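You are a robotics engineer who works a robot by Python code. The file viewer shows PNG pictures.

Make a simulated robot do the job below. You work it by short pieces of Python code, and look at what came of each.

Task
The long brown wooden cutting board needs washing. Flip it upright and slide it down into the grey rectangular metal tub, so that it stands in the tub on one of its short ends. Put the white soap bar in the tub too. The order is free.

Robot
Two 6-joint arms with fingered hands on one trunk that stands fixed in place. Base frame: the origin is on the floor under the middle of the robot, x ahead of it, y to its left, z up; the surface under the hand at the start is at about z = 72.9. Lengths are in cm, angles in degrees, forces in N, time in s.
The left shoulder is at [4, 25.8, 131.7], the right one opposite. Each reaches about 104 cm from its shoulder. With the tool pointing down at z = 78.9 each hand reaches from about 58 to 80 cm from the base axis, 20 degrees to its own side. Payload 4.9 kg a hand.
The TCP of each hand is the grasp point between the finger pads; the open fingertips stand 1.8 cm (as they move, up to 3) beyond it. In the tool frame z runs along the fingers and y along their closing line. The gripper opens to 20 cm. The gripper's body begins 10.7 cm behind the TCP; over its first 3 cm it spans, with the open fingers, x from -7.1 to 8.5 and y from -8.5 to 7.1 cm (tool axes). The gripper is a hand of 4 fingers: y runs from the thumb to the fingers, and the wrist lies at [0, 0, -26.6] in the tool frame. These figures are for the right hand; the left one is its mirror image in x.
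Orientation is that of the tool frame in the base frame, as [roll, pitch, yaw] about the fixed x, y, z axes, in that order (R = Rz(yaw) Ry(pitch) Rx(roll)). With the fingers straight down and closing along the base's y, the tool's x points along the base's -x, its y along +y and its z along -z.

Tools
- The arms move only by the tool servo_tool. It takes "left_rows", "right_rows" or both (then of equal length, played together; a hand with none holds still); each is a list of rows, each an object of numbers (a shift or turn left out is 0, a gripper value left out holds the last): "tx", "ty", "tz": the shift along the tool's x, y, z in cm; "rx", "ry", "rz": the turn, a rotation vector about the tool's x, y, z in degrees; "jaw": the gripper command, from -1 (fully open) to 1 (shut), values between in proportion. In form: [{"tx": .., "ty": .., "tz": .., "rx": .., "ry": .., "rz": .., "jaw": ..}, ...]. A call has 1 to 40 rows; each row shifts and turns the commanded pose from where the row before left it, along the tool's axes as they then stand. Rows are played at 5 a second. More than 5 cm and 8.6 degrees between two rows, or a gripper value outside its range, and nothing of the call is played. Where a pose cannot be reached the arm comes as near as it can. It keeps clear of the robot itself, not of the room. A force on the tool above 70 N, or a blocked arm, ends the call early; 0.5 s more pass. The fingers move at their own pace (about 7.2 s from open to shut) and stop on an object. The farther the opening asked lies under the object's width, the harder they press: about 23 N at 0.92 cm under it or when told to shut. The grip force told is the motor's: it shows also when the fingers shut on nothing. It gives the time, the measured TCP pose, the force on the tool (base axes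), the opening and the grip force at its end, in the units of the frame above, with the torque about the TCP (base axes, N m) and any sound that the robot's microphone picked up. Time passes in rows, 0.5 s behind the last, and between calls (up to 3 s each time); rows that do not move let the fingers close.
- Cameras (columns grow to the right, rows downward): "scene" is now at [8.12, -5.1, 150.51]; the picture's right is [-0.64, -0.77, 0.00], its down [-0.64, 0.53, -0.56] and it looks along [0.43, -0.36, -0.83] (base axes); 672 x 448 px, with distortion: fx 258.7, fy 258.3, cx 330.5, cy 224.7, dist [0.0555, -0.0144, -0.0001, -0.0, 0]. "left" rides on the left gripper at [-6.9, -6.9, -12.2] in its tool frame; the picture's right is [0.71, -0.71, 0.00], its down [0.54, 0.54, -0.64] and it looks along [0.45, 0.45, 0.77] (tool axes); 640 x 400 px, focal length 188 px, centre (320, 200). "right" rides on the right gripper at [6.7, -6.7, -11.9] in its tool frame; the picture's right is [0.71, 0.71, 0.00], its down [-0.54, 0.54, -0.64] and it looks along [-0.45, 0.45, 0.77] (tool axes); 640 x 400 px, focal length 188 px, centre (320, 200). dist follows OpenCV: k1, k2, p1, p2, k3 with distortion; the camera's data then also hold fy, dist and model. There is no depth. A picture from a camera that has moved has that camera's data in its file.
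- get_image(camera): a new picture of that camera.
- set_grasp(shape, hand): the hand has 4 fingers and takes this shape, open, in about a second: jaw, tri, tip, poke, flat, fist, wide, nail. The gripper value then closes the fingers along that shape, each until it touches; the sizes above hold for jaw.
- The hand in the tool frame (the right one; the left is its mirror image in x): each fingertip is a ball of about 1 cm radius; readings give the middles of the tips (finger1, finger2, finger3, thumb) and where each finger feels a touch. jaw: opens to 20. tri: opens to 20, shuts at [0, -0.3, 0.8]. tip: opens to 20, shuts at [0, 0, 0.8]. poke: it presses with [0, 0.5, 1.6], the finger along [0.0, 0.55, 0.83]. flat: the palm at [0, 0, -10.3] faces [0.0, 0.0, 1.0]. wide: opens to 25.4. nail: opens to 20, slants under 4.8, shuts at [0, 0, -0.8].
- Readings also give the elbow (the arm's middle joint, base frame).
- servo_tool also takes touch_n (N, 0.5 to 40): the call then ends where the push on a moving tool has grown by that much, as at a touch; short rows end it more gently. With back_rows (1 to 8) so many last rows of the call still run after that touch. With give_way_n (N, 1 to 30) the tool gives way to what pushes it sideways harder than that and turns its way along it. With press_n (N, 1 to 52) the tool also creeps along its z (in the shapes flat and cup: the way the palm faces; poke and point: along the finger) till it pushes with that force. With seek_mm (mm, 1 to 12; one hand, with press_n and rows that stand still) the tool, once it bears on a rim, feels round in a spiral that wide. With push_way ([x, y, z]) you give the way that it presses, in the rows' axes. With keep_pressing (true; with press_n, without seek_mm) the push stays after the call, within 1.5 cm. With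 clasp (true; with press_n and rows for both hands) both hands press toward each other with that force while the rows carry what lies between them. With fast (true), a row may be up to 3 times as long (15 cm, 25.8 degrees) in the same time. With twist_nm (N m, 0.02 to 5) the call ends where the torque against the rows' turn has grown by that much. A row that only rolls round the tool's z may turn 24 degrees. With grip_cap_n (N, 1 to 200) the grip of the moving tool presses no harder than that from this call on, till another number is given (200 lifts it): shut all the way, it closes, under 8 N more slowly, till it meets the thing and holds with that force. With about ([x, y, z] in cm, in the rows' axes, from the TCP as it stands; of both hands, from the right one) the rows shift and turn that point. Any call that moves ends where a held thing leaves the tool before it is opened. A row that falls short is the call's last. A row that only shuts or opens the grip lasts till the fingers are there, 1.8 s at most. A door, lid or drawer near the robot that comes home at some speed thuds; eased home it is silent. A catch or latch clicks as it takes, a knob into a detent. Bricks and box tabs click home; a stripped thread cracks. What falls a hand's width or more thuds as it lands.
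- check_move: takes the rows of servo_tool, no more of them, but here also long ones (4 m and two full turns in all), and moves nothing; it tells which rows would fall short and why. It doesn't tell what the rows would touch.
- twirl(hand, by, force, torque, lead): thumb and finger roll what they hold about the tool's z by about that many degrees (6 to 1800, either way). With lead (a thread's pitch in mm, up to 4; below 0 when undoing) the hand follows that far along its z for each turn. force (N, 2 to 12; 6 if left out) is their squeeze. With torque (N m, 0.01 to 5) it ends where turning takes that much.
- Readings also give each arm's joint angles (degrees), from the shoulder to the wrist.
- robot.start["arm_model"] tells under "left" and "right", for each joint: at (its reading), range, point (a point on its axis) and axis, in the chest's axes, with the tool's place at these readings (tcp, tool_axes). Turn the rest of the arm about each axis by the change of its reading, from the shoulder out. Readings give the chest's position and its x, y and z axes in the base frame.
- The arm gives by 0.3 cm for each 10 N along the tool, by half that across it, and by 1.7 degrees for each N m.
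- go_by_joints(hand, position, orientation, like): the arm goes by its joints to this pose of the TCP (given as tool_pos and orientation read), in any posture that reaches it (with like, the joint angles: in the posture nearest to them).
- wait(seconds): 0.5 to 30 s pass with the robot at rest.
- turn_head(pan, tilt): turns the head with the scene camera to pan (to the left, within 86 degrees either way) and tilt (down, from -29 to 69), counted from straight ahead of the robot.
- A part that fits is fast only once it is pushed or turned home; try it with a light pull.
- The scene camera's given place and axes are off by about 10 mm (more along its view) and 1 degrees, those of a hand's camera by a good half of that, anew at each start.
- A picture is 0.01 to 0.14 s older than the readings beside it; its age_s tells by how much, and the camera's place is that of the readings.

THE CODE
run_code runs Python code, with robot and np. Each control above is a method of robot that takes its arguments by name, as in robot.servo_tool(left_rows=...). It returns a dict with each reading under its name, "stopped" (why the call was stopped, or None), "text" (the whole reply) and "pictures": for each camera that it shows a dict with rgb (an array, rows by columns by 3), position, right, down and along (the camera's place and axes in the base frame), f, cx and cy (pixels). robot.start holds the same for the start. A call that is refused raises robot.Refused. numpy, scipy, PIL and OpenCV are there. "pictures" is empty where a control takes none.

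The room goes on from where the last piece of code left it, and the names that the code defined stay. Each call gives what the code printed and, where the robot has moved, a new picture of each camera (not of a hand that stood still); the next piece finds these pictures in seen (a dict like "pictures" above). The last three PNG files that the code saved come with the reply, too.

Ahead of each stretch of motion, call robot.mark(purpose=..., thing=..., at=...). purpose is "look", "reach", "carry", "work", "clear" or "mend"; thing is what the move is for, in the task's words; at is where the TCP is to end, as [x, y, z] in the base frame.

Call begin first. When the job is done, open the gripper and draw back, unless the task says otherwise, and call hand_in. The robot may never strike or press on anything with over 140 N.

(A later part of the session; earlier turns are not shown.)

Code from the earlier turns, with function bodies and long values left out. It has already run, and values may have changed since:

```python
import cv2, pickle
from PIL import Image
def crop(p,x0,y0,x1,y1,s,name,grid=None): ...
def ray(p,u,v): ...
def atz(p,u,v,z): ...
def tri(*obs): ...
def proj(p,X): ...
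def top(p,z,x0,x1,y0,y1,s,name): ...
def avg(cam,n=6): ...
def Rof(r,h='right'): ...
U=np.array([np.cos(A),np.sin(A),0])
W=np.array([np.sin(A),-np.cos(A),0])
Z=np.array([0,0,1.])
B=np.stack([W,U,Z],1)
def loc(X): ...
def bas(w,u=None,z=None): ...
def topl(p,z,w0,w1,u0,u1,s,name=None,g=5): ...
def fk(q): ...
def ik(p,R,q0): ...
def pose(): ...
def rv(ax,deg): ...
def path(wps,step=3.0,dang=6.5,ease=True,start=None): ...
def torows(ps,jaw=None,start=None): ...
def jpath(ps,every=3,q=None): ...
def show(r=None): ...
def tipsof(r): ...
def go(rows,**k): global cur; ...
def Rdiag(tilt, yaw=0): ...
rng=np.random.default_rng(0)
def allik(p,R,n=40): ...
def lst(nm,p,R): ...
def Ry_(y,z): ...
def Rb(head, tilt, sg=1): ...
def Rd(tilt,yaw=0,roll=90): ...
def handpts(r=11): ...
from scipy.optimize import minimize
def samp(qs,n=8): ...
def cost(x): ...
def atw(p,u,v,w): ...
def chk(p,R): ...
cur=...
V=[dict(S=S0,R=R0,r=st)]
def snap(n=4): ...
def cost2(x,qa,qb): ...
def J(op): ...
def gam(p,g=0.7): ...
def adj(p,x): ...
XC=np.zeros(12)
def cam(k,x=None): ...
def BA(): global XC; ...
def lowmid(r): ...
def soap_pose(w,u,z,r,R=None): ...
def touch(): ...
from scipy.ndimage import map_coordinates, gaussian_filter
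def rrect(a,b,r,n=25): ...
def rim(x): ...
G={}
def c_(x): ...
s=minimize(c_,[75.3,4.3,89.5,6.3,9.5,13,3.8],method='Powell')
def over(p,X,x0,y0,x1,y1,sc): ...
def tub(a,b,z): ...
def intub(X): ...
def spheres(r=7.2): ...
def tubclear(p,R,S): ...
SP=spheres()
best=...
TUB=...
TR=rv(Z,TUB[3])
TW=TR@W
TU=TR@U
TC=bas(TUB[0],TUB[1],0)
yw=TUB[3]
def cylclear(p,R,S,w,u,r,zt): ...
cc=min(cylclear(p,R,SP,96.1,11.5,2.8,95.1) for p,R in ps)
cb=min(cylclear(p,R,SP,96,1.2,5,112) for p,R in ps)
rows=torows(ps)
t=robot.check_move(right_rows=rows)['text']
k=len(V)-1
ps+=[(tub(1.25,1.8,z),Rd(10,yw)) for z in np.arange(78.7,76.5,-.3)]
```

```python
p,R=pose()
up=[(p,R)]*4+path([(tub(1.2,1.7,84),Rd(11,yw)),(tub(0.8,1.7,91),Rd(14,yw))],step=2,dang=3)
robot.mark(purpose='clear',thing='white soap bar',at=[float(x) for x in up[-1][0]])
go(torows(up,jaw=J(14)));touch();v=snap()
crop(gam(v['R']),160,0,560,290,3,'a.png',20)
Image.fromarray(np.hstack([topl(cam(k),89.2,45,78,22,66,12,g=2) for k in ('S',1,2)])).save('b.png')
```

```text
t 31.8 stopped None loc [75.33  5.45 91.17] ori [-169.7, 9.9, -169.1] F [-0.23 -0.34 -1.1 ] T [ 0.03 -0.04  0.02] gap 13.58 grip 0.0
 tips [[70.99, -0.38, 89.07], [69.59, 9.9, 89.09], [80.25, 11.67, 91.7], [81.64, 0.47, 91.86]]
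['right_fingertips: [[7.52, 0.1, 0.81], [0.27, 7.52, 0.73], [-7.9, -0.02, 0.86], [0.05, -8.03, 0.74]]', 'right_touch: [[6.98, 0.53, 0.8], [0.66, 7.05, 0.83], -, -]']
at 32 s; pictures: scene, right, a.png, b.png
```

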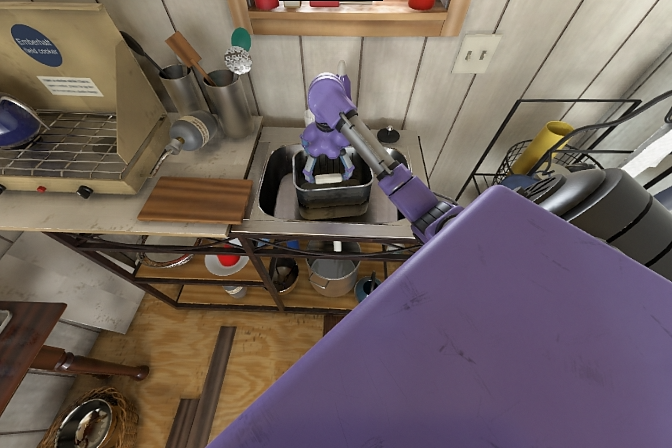

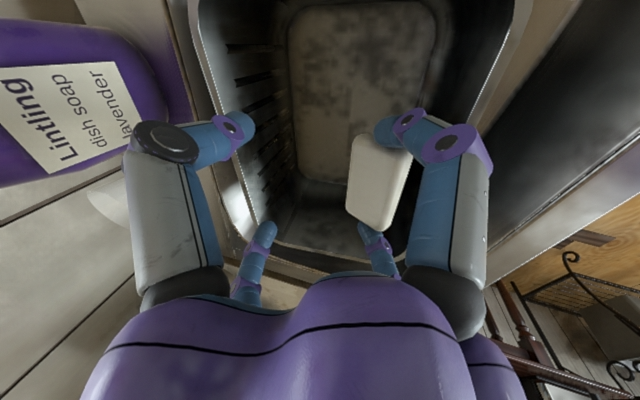

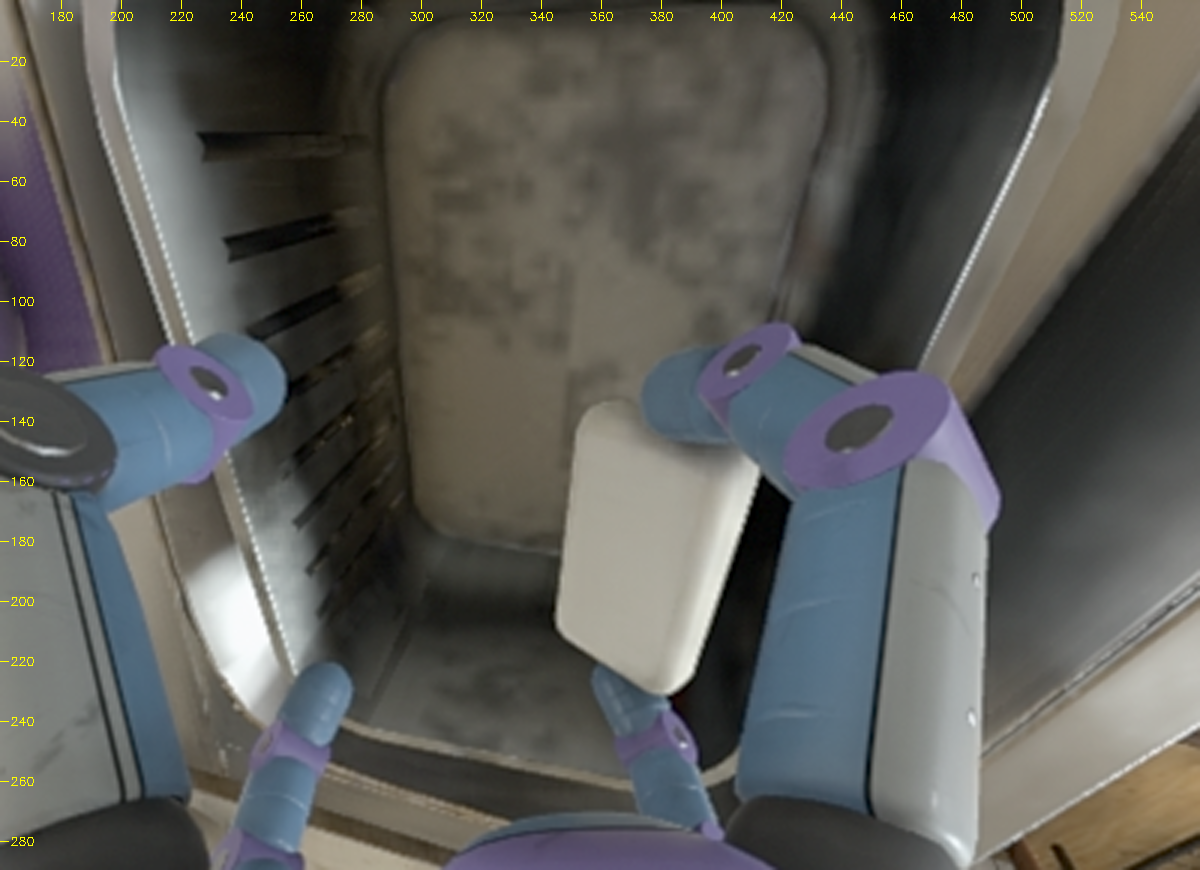

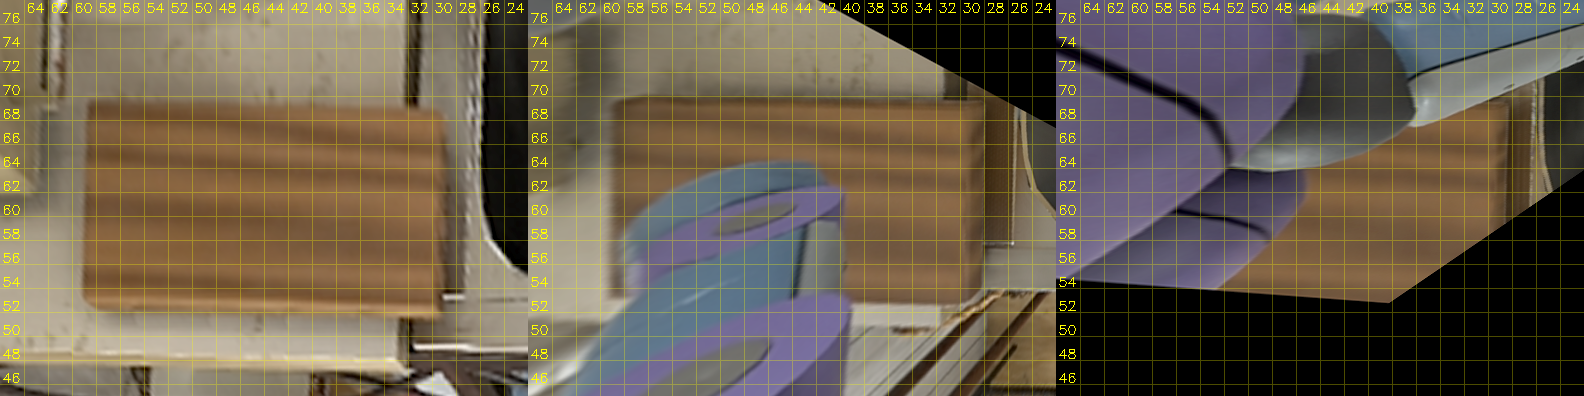

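```python
robot.mark(purpose='mend',thing='white soap bar',at=[float(x) for x in tub(0.95,1.6,77.5)])
ps=path([(tub(1.0,1.6,84),Rd(9,yw)),(tub(0.95,1.6,78.4),Rd(8,yw))],step=2,dang=3)
ps+=[(tub(0.95,1.6,z),Rd(8,yw)) for z in (78.0,77.7,77.6)]
n=len(ps);ps+=[ps[-1]]*6
go(torows(ps,jaw=[J(14)]*(n+1)+[J(16.3)]*5));touch();print(intub(pose()[0]))
```

```text
t 36.4 stopped None loc [75.76  5.5  77.22] ori [-174.2, 6.0, -169.8] F [-4.42 -0.48  1.1 ] T [ 0.02 -0.11  0.23] gap 16.32 grip 0.0
 tips [[70.31, -1.66, 75.41], [68.9, 11.09, 75.51], [81.55, 12.84, 77.4], [82.96, -0.08, 77.33]]
['right_fingertips: [[9.14, 0.0, 0.86], [-0.03, 8.97, 0.82], [-9.31, 0.0, 0.8], [-0.01, -9.08, 0.81]]', 'right_touch: [-, -, [-10.69, -0.77, -1.59], [-0.64, -10.14, 0.77]]']
[ 1.05  1.7  77.22]
at 36 s; pictures: scene, right
```

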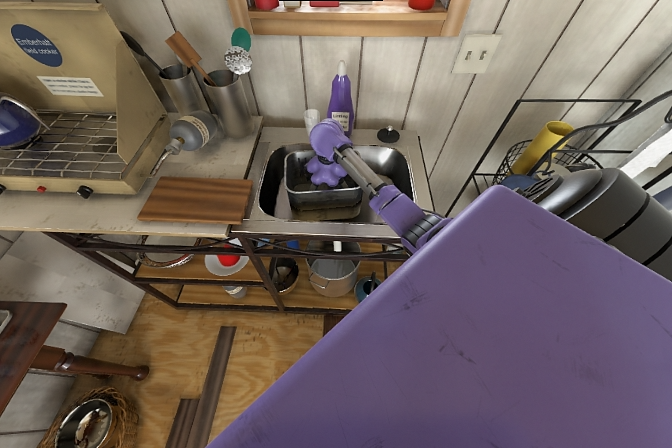

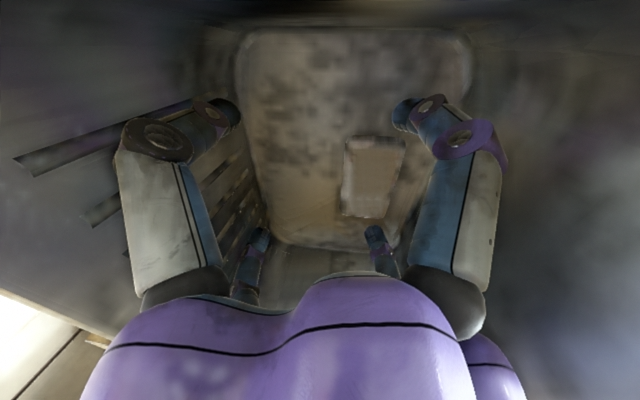

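```python
print(cur['text'])
v=snap();k=len(V)-1
def camS(k): return adj(V[k]['S'],XC[:6])
Image.fromarray(np.hstack([over(camS(j),rim(TUB),260,110,400,235,5) for j in (k-1,k)])).save('a.png')
fl=TUB.copy();fl[2]=73.45;fl[4]-=.6;fl[5]-=.6
Image.fromarray(over(cam(k),rim(fl),0,0,640,400,2)).save('b.png')
Image.fromarray(topl(cam(k),73.45,60,92,-14,26,20,g=2)).save('c.png')
```

```text
time: 36.4
left_tool_pos: [44.33, 40.54, 117.25]
left_orientation: [-180.0, 0.0, -179.9]
left_wrist_force: [-0.4, 0.0, 0.6]
left_mean force: [0.05, 0.03, 0.1]
left_torque: [0.01, 0.0, 0.02]
left_finger_gap: 19.95
left_grasp_force: 0.1
left_shape: jaw
left_fingertips: [[-11.04, -0.02, 0.86], [-0.02, 10.97, 0.81], [11.07, -0.01, 0.82], [0.0, -10.99, 0.81]]
left_joint angles: [-3.4, 134.7, 0.0, 119.2, -72.9, 78.9, -90.1]
left_elbow: [8.87, 52.26, 157.65]
right_tool_pos: [59.98, -46.6, 77.22]
right_orientation: [-174.2, 6.0, -169.8]
right_wrist_force: [-3.6, 2.6, 1.1]
right_mean force: [-2.83, 1.14, -0.47]
right_torque: [-0.06, -0.09, 0.23]
right_finger_gap: 16.32
right_grasp_force: 0.0
right_shape: jaw
right_fingertips: [[9.14, 0.0, 0.86], [-0.03, 8.97, 0.82], [-9.31, 0.0, 0.8], [-0.01, -9.08, 0.81]]
right_touch: [-, -, [-10.69, -0.77, -1.59], [-0.64, -10.14, 0.77]]
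right_joint angles: [17.1, 23.8, 0.0, 81.9, 56.0, -113.0, -66.7]
right_elbow: [17.25, -40.94, 99.91]
right joints allow a turn about the tool's z of: [230.0, -100.0]
chest position: [0.01, 0.01, 131.78]
chest axes: [[1.0, 0.0, 0.0001], [0.0, 1.0, -0.0001], [-0.0001, 0.0001, 1.0]]
head pan, tilt: [-39.8, 55.8]
at 36 s; pictures: a.png, b.png, c.png
```

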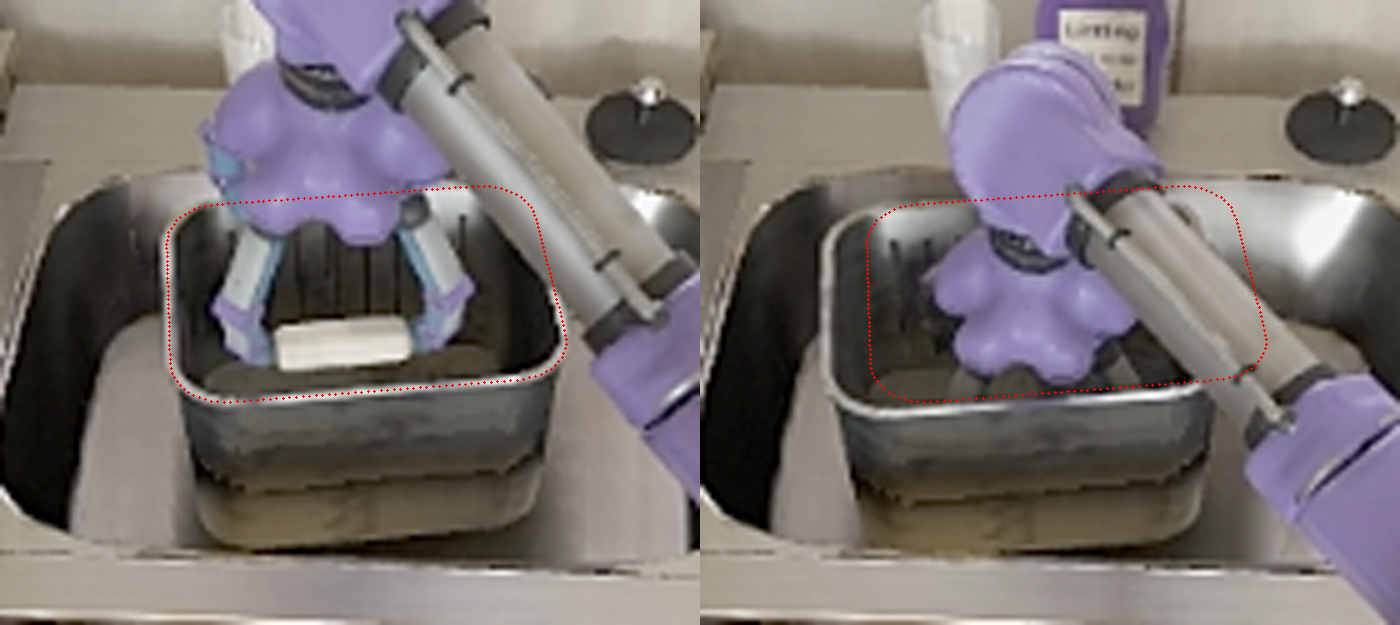

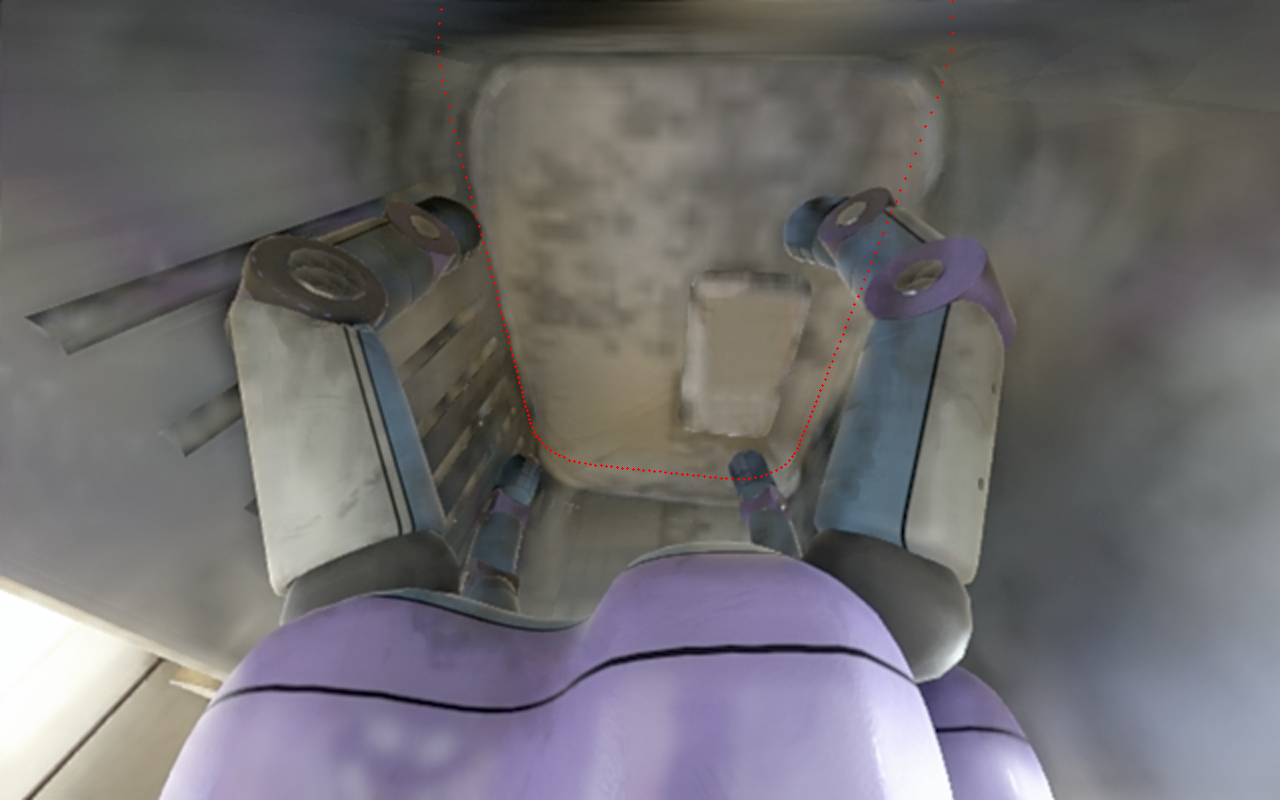

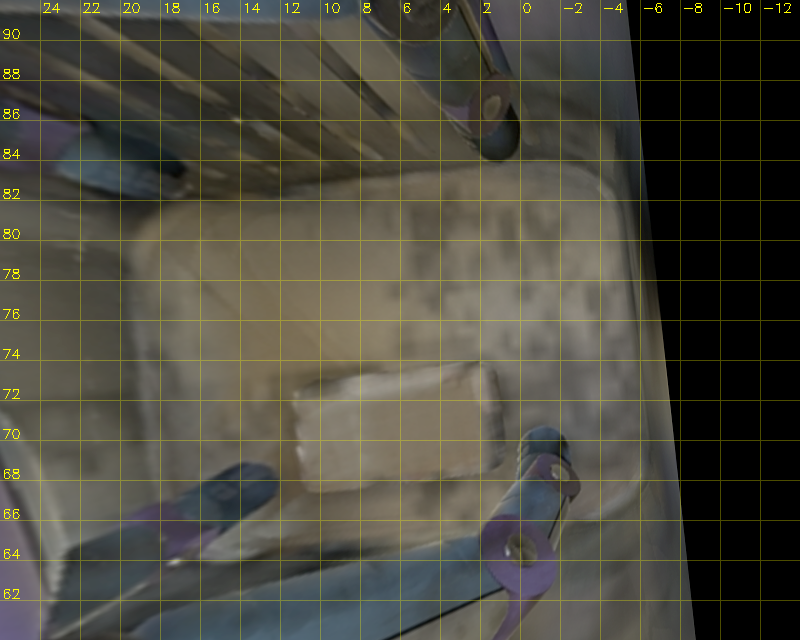

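```python
p,R=pose()
zs=[77.35,77.8,78.5,79.3,80.2,81.2,82.3,83.5,84.8,86.2,87.8,89.5,91.3,93,94.3,95]
ps=[]
for i,z in enumerate(zs):
    tl=np.interp(z,[77,86,95],[8.3,9,19]);a=np.interp(z,[77.2,77.8,86,95],[0.9,0.55,0.45,0.2])
    ps.append((tub(a,np.interp(z,[78,86,95],[1.7,2.3,4]),z),Rd(tl,yw)))
jw=[J(x) for x in [15.7,15.4,14.8,14,13,12]+[12]*10]
robot.mark(purpose='clear',thing='white soap bar',at=[float(x) for x in ps[-1][0]])
go(torows(ps,jaw=jw),touch_n=7);touch();v=snap();k=len(V)-1
Image.fromarray(over(camS(k),rim(TUB),260,110,400,235,7)).save('a.png')
Image.fromarray(over(cam(k),rim(TUB),0,0,640,400,2)).save('b.png')
```

```text
t 44.3 stopped None loc [74.72  7.72 95.34] ori [-166.6, 13.2, -168.8] F [ 0.42 -0.02  0.4 ] T [-0.03  0.02  0.  ] gap 11.94 grip 0.1
 tips [[70.87, 2.22, 93.04], [69.72, 12.07, 92.96], [79.01, 13.15, 96.16], [80.12, 3.44, 96.13]]
['right_fingertips: [[7.06, -0.04, 0.74], [0.07, 6.99, 0.83], [-6.93, 0.0, 0.8], [0.0, -6.89, 0.81]]']
at 44 s; pictures: scene, right, a.png, b.png
```

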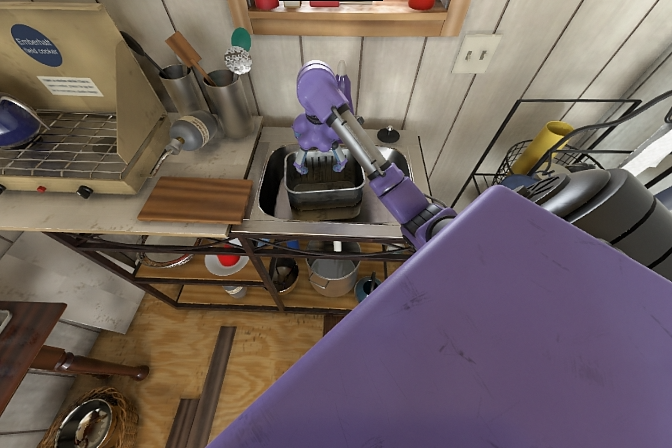

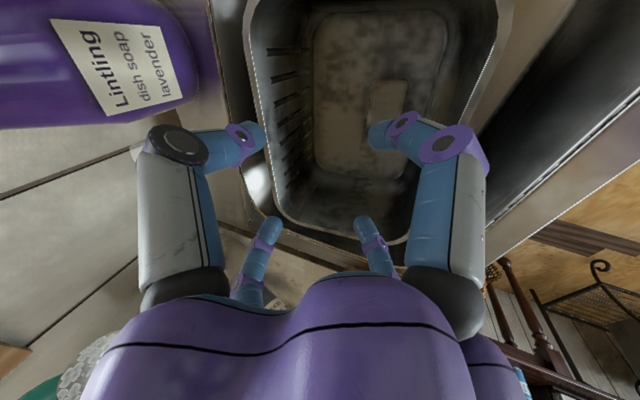

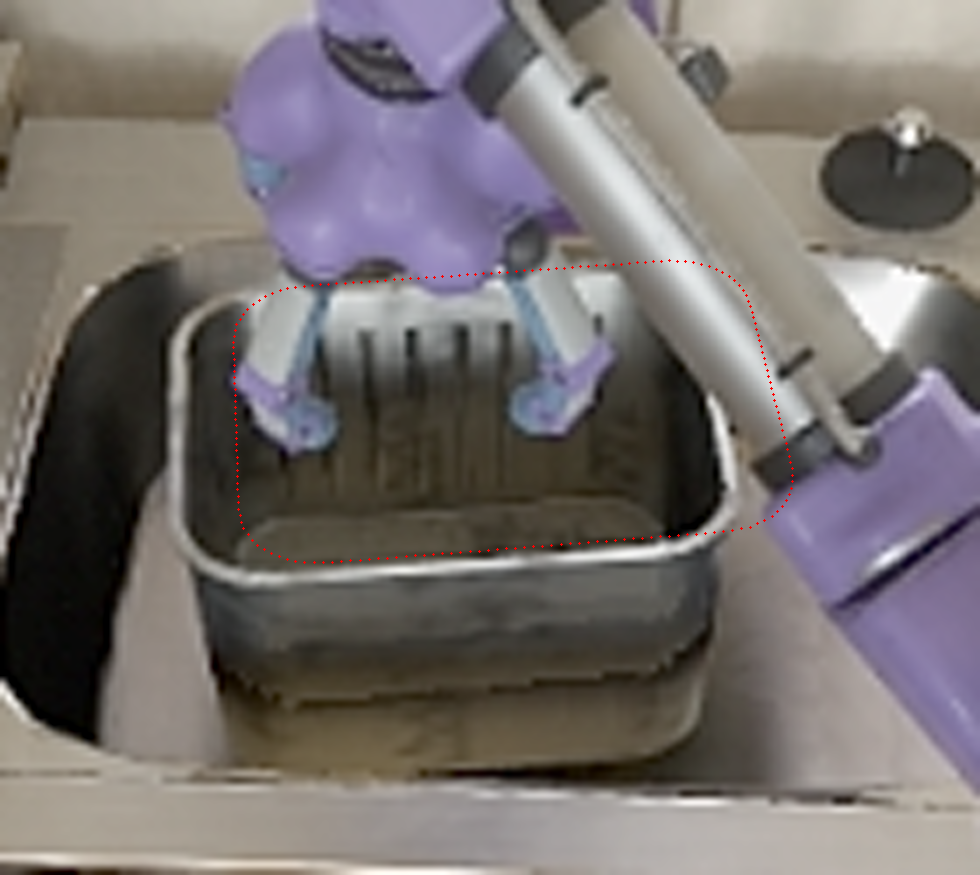

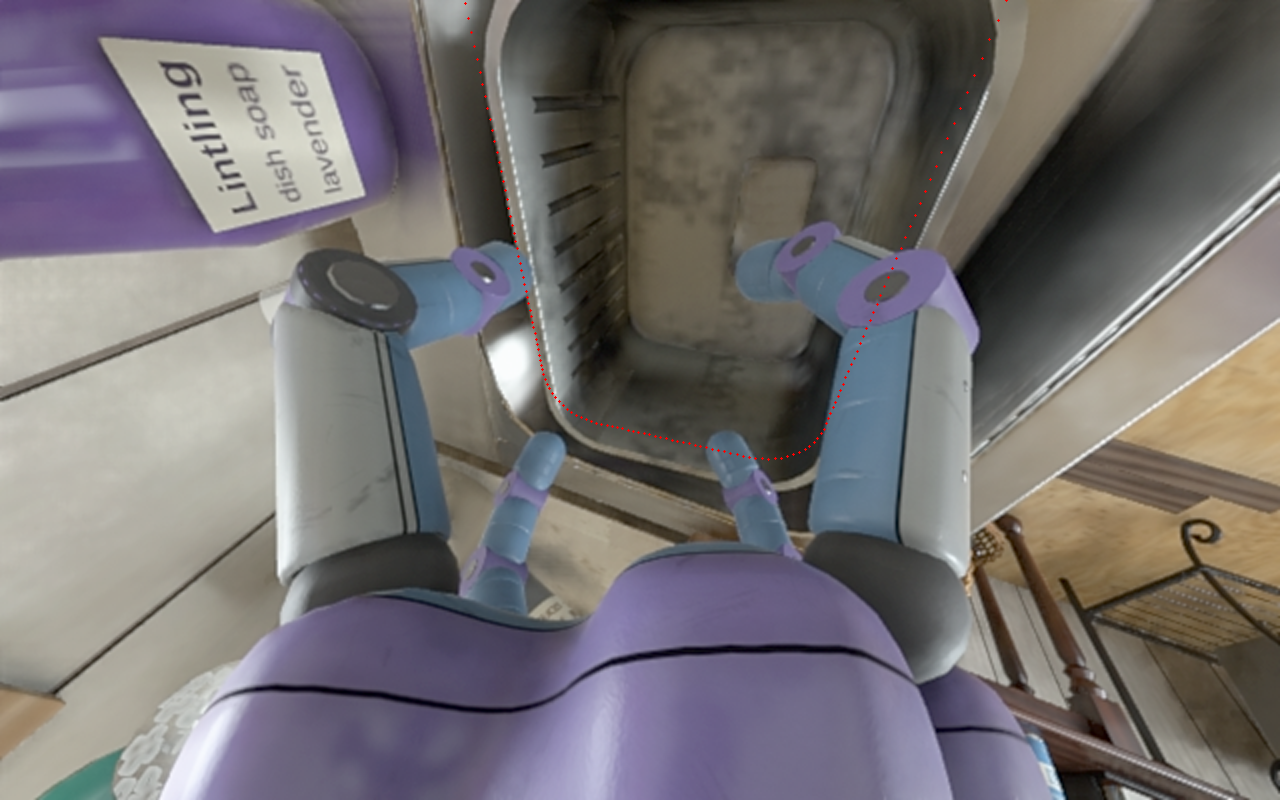

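```python
TUB0=TUB.copy()
def fittub(k,x0):
    c=camS(k);g=c['rgb'].mean(2);g=np.tanh((gaussian_filter(g,.8)-gaussian_filter(g,2.5))/20)
    def f(y):
        x=x0.copy();x[[0,1,3]]=y;return -map_coordinates(g,proj(c,rim(x)).T[::-1],order=1).mean()
    s=min([minimize(f,x0[[0,1,3]]+rng.normal(0,.3,3),method='Nelder-Mead') for _ in range(5)],key=lambda s:s.fun)
    x=x0.copy();x[[0,1,3]]=s.x;return x,s.fun
TUB,e=fittub(k,TUB0+[-1,2.6,0,0,0,0,0]);print(TUB,e,TUB-TUB0)
TR=rv(Z,TUB[3]);TW=TR@W;TU=TR@U;TC=bas(TUB[0],TUB[1],0);yw=TUB[3]
print('soap',[intub(atz(cam(k),u/2,v_/2,75.5)).round(1).tolist() for u,v_ in [(745,162),(815,160),(735,240)]])
print('rim in',[intub(atz(cam(k),u/2,v_/2,89.5)).round(1).tolist() for u,v_ in [(503,80),(555,385),(992,70),(920,250),(660,468)]])
HB=88.8
ps=path([(bas(70,14,98.5),Rb(55,22,-1)@rv([0,0,1],15)),(bas(61,29,99),Rb(HB,28,-1))],step=2.2,dang=5)
ps=path([(bas(61,29,99),Rb(HB,28,-1))],step=2.0,dang=5)
n=len(ps);ps=[(p+Z*2*np.sin(np.pi*min(1,np.linalg.norm(p-pose()[0])/25.6)),R) for p,R in ps]
jpath(ps,3);c=min(tubclear(p,R,spheres(11)) for p,R in ps);print(c)
rows=torows(ps,jaw=-1);t=robot.check_move(right_rows=rows)['text'];print(t)
if t.startswith('every') and c>1:
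    robot.mark(purpose='reach',thing='long brown wooden cutting board',at=[float(x) for x in bas(60.9,31.8,89.2)])
    go(rows,grip_cap_n=200)
    cur=robot.set_grasp(shape='tip',hand='right');show();touch();v=snap()
    crop(gam(v['R']),0,0,640,400,2,'a.png',50);crop(gam(v['S']),120,60,400,260,5,'b.png',20)
```

```text
[73.8   6.33 89.45  5.78  9.26 12.84  3.6 ] -0.624059841215093 [-1.12  2.64  0.   -1.15  0.    0.    0.  ]
soap [[-0.5, -4.9, 75.5], [-5.2, -5.3, 75.5], [-0.7, 0.4, 75.5]]
rim in [[9.1, -9.1, 89.5], [9.0, 7.4, 89.5], [-8.7, -9.6, 89.5], [-9.1, -4.1, 89.5], [1.0, 13.4, 89.5]]
0 [74.35  8.29 95.61] [  20.   26.    0.  104.   70. -139.  -46.] 0.0 elbow [ 42. -19. 101.]
3 [71.52 12.67 97.53] [  22.   22.    0.  107.   75. -142.  -48.] 0.0 elbow [ 42. -16. 101.]
6 [68.38 17.55 99.02] [  24.   17.    0.  108.   78. -143.  -53.] 0.0 elbow [ 41. -13. 100.]
9 [65.24 22.42 99.52] [  25.   12.    0.  107.   79. -142.  -60.] 0.0 elbow [ 39. -10. 100.]
12 [62.1  27.29 99.21] [  26.    7.    0.  104.   79. -139.  -70.] 0.0 elbow [ 37.  -7. 100.]
14 [61. 29. 99.] [  26.    5.    0.  103.   78. -138.  -73.] 0.0 elbow [ 37.  -6. 100.]
2.4386101410923406
every row is in reach
right fingertips at the last pose, as now bent (base frame): [[60.7, -23.6, 94.9], [59.9, -14.3, 98.2], [69.1, -14.6, 101.4], [70.0, -23.8, 98.1]]
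t 47.8 stopped None loc [61.12 28.82 98.84] ori [179.8, 27.8, -133.1] F [ 0.27 -0.3  -0.4 ] T [0.04 0.01 0.02] gap 19.97 grip 0.0
 tips [[61.02, 19.43, 93.04], [50.18, 29.4, 98.21], [61.3, 38.93, 103.3], [72.21, 29.0, 98.14]]
t 48.7 stopped None loc [61.09 28.86 98.83] ori [179.8, 27.8, -133.2] F [ 0.05 -0.36  0.  ] T [-0.   -0.04  0.  ] gap 19.97 grip 0.2
 tips [[60.82, 15.9, 93.1], [50.15, 29.46, 98.2], [61.43, 41.01, 106.26], [72.17, 29.02, 98.13]]
['right_fingertips: [[14.14, 0.0, -0.98], [-0.03, 10.95, 0.77], [-14.22, -0.08, -0.9], [-0.02, -11.08, 0.76]]']
at 49 s; pictures: scene, right, a.png, b.png
```

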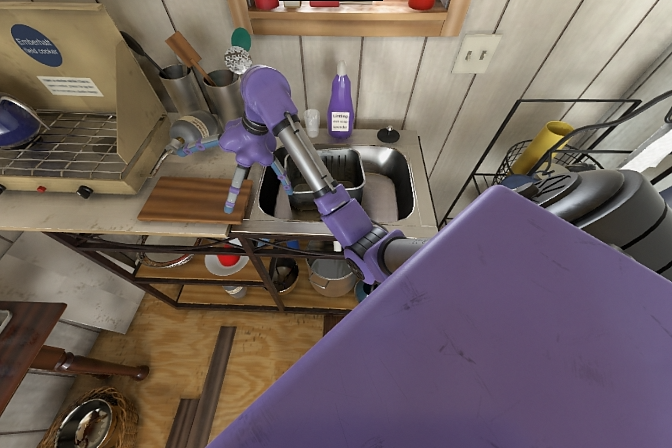

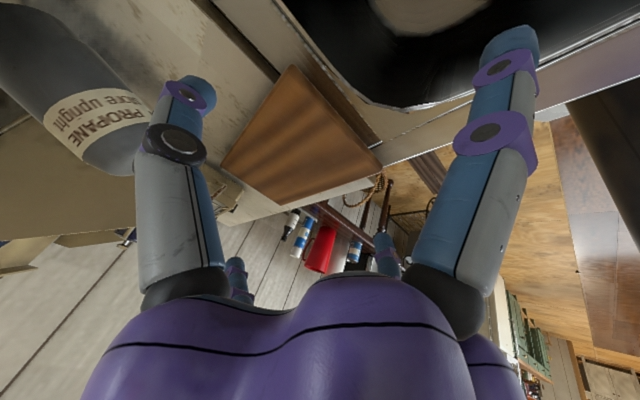

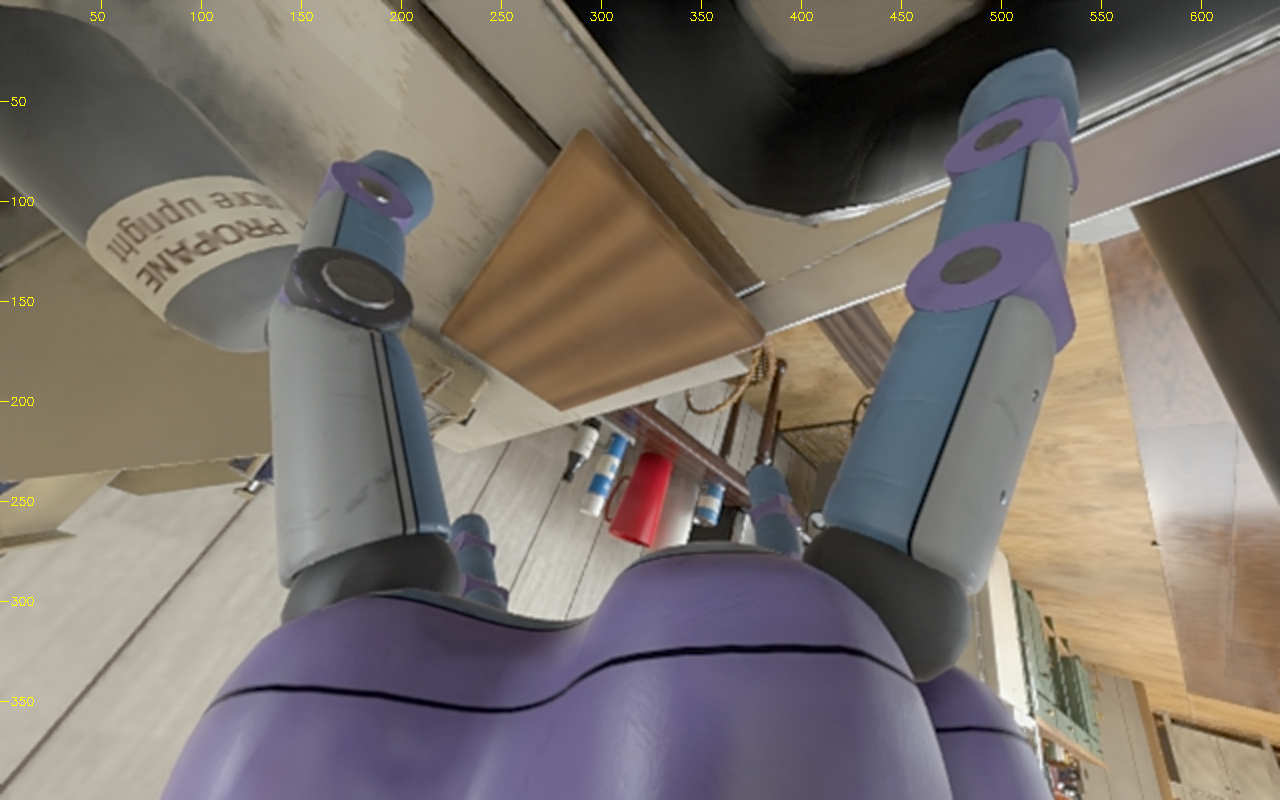

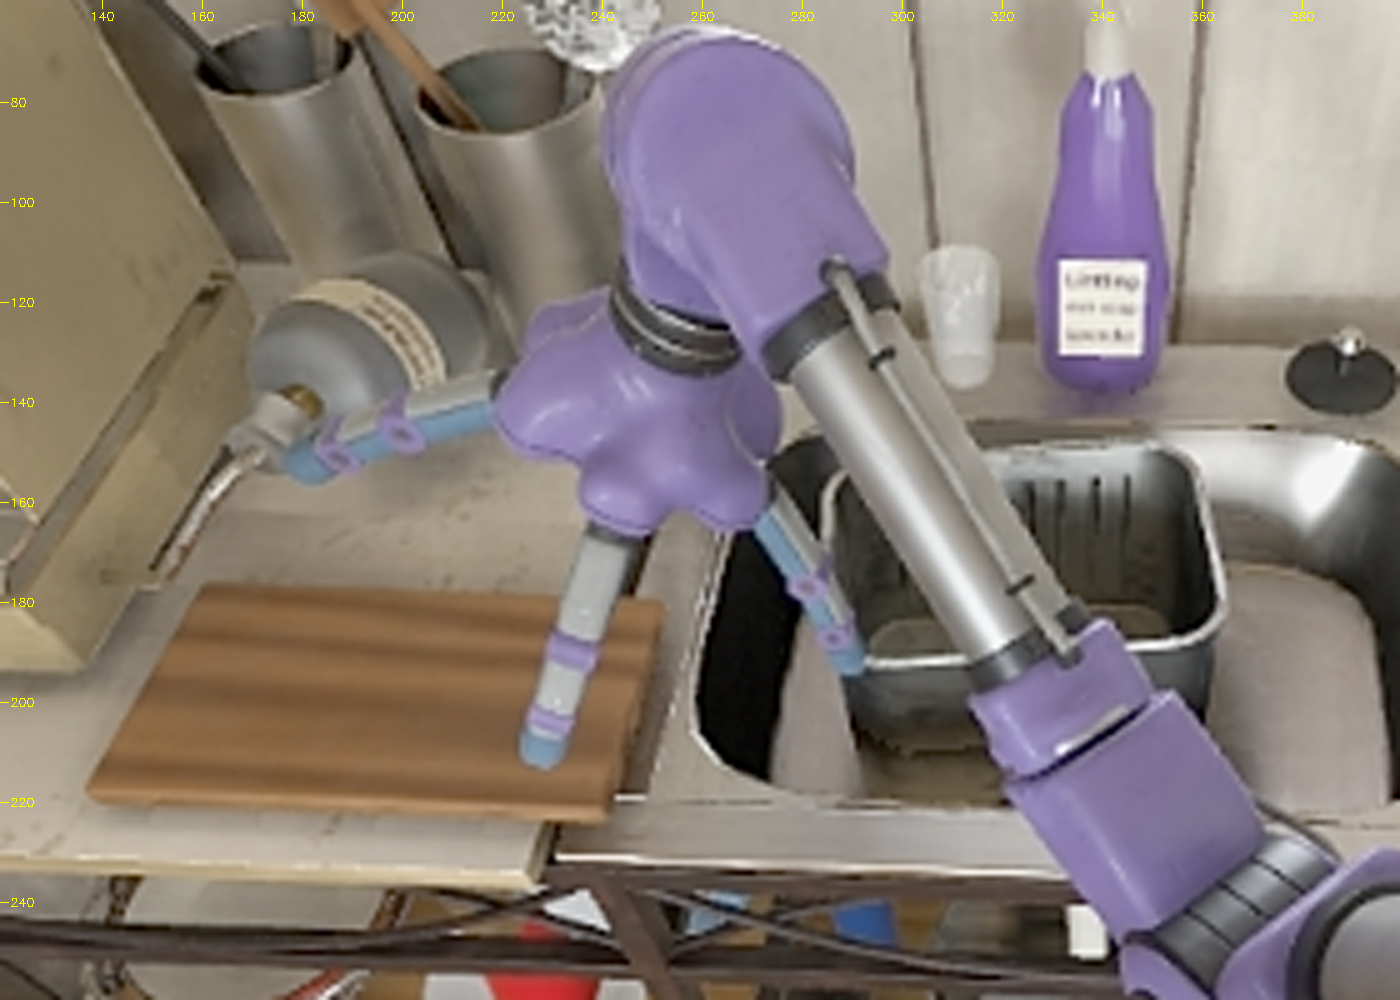

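```python
k=len(V)-1;kb=k
def box(c,dims,R,n=30):
    pts=[]
    for ax in range(3):
        o=[i for i in range(3) if i!=ax]
        for s1 in(-1,1):
            for s2 in(-1,1):
                for t in np.linspace(-1,1,max(3,int(dims[ax]*2))):
                    q=np.zeros(3);q[ax]=t;q[o[0]]=s1;q[o[1]]=s2;pts.append(q*np.array(dims)/2)
    return np.array(pts)@R.T+c
BX=box(bas(61.15,44.4,88.5),[16.6,29.6,1.6],rv(Z,-1.2)@B)
Image.fromarray(over(cam(k),BX,205,50,400,220,7)).save('a.png')
Image.fromarray(over(cam('S'),BX,125,165,270,240,9)).save('b.png')
Image.fromarray(over(cam(1),BX,370,0,600,150,6)).save('c.png')
```

```text
at 49 s; pictures: a.png, b.png, c.png
```

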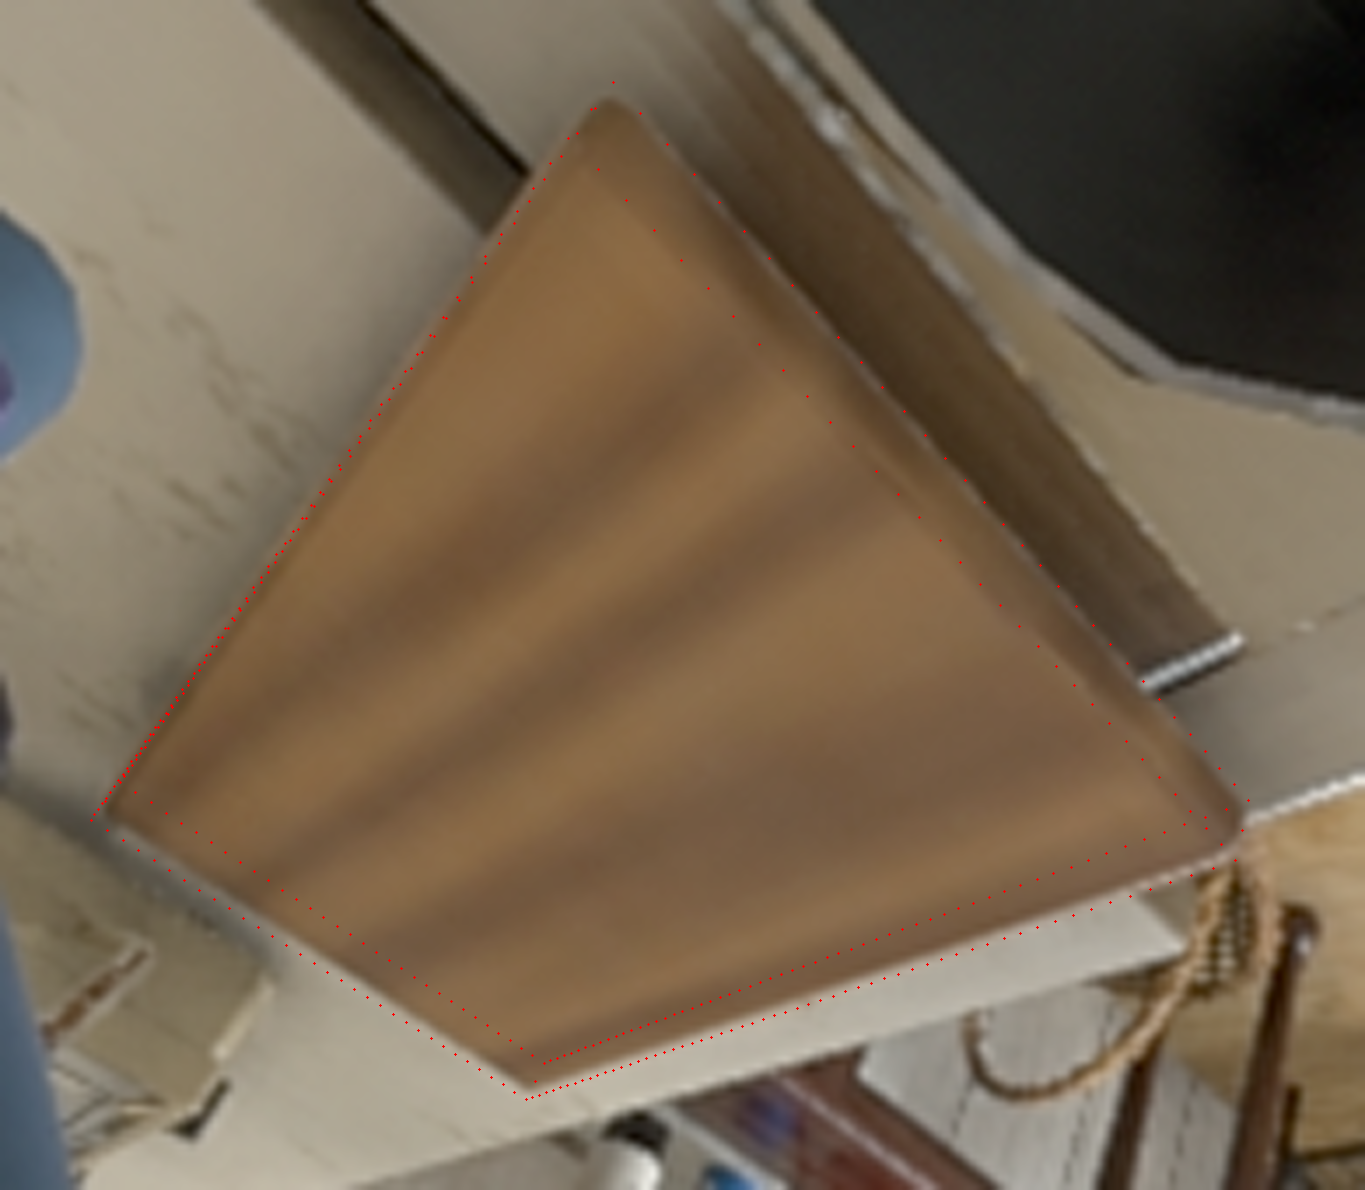

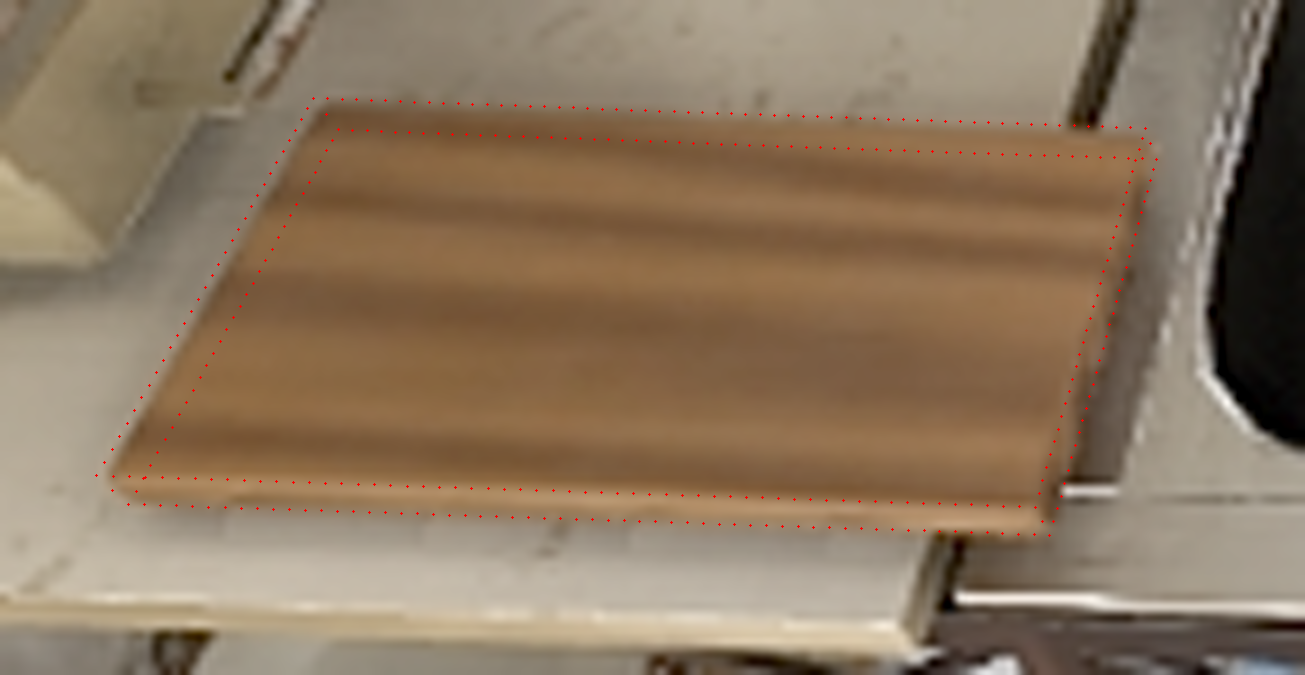

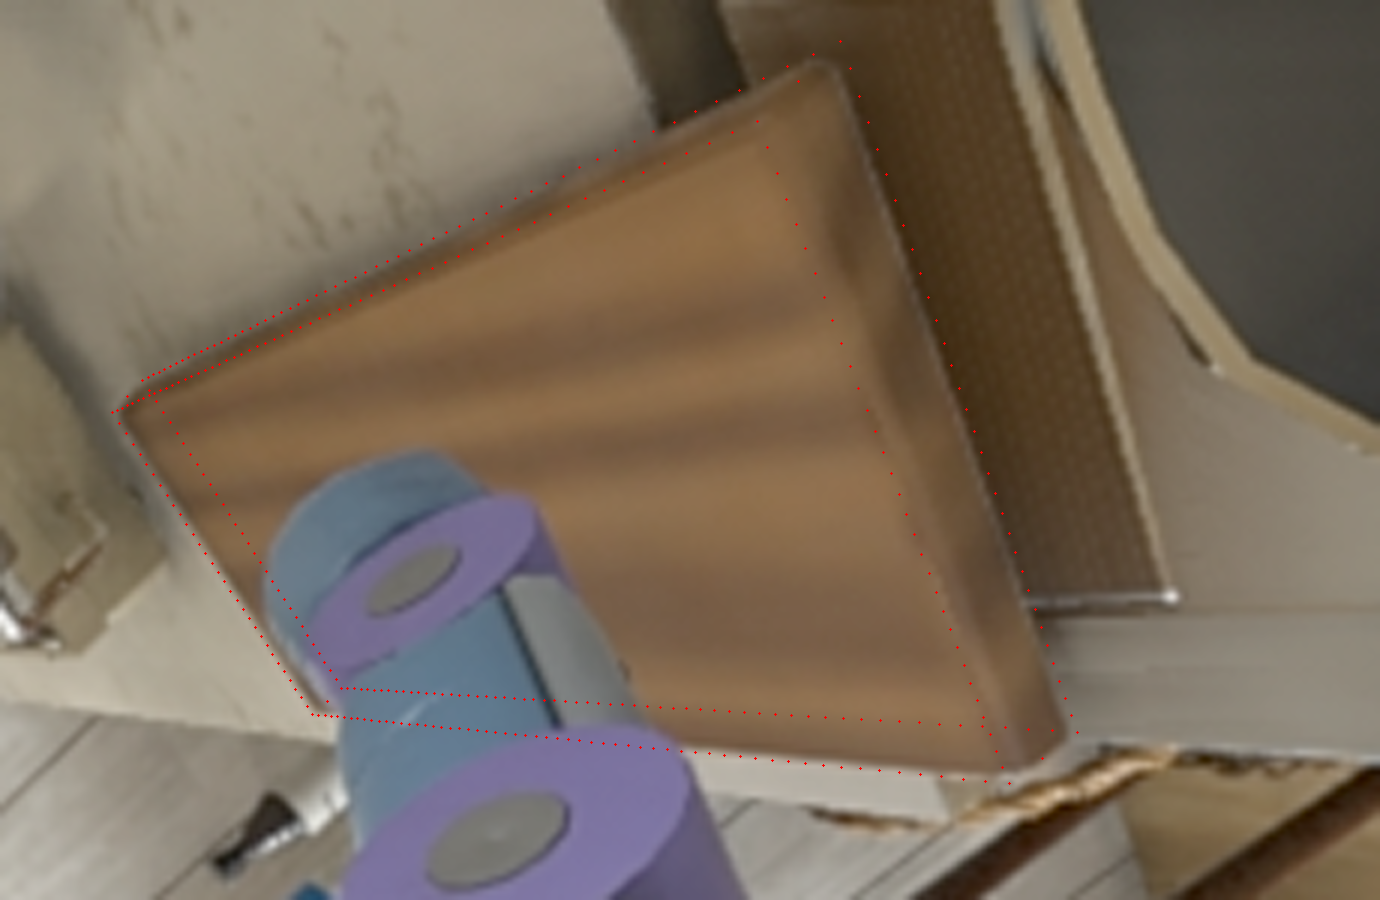

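```python
def spheres_tip(r=9.4):
    S=list(spheres()[48:])
    for d,ch in (([0,1],0),([0,-1],0),([1,0],1),([-1,0],1)):
        d=np.array(d)
        ch=[np.r_[d*5.5,-11,1.3],np.r_[d*10.2,-6.6,1.45],np.r_[d*12.7,-3.3,1.2],np.r_[d*14.2,-.95,1.2]] if ch else [np.r_[d*5.5,-11,1.3],np.r_[d*9.5,-6.1,1.45],np.r_[d*(r*.4+6.3),-1.9,1.2],np.r_[d*r,.8,1.2]]
        for a,b in zip(ch,ch[1:]): S+=[a+(b-a)*t for t in np.linspace(0,1,4)]
    return np.array(S)
ST=spheres_tip()
def pin(P,R): return np.asarray(P)-R[:,2]*0.8,R
Rg=Rb(HB,28,-1)
ps=path([pin(bas(60.9,31.7,93),Rg),pin(bas(60.9,32.0,88.6),Rg)],step=1.3)
print(min(tubclear(p,R,ST) for p,R in ps))
go(torows(ps,jaw=J(19)));touch();v=snap()
Image.fromarray(over(cam(len(V)-1),BX,160,60,440,290,5)).save('a.png')
Image.fromarray(over(camS(len(V)-1),BX,190,150,310,250,9)).save('b.png')
```

```text
2.0145087575708134
t 51.1 stopped None loc [60.82 31.87 89.22] ori [179.8, 27.8, -133.2] F [-0.24  0.86 -0.3 ] T [ 0.03 -0.02 -0.02] gap 18.87 grip 0.2
 tips [[60.49, 18.3, 83.59], [50.49, 32.4, 88.61], [61.14, 44.05, 96.96], [71.28, 32.03, 88.45]]
['right_fingertips: [[14.63, 0.05, -1.35], [0.01, 10.33, 0.72], [-14.39, -0.06, -1.16], [0.02, -10.46, 0.82]]']
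at 51 s; pictures: scene, right, a.png, b.png
```

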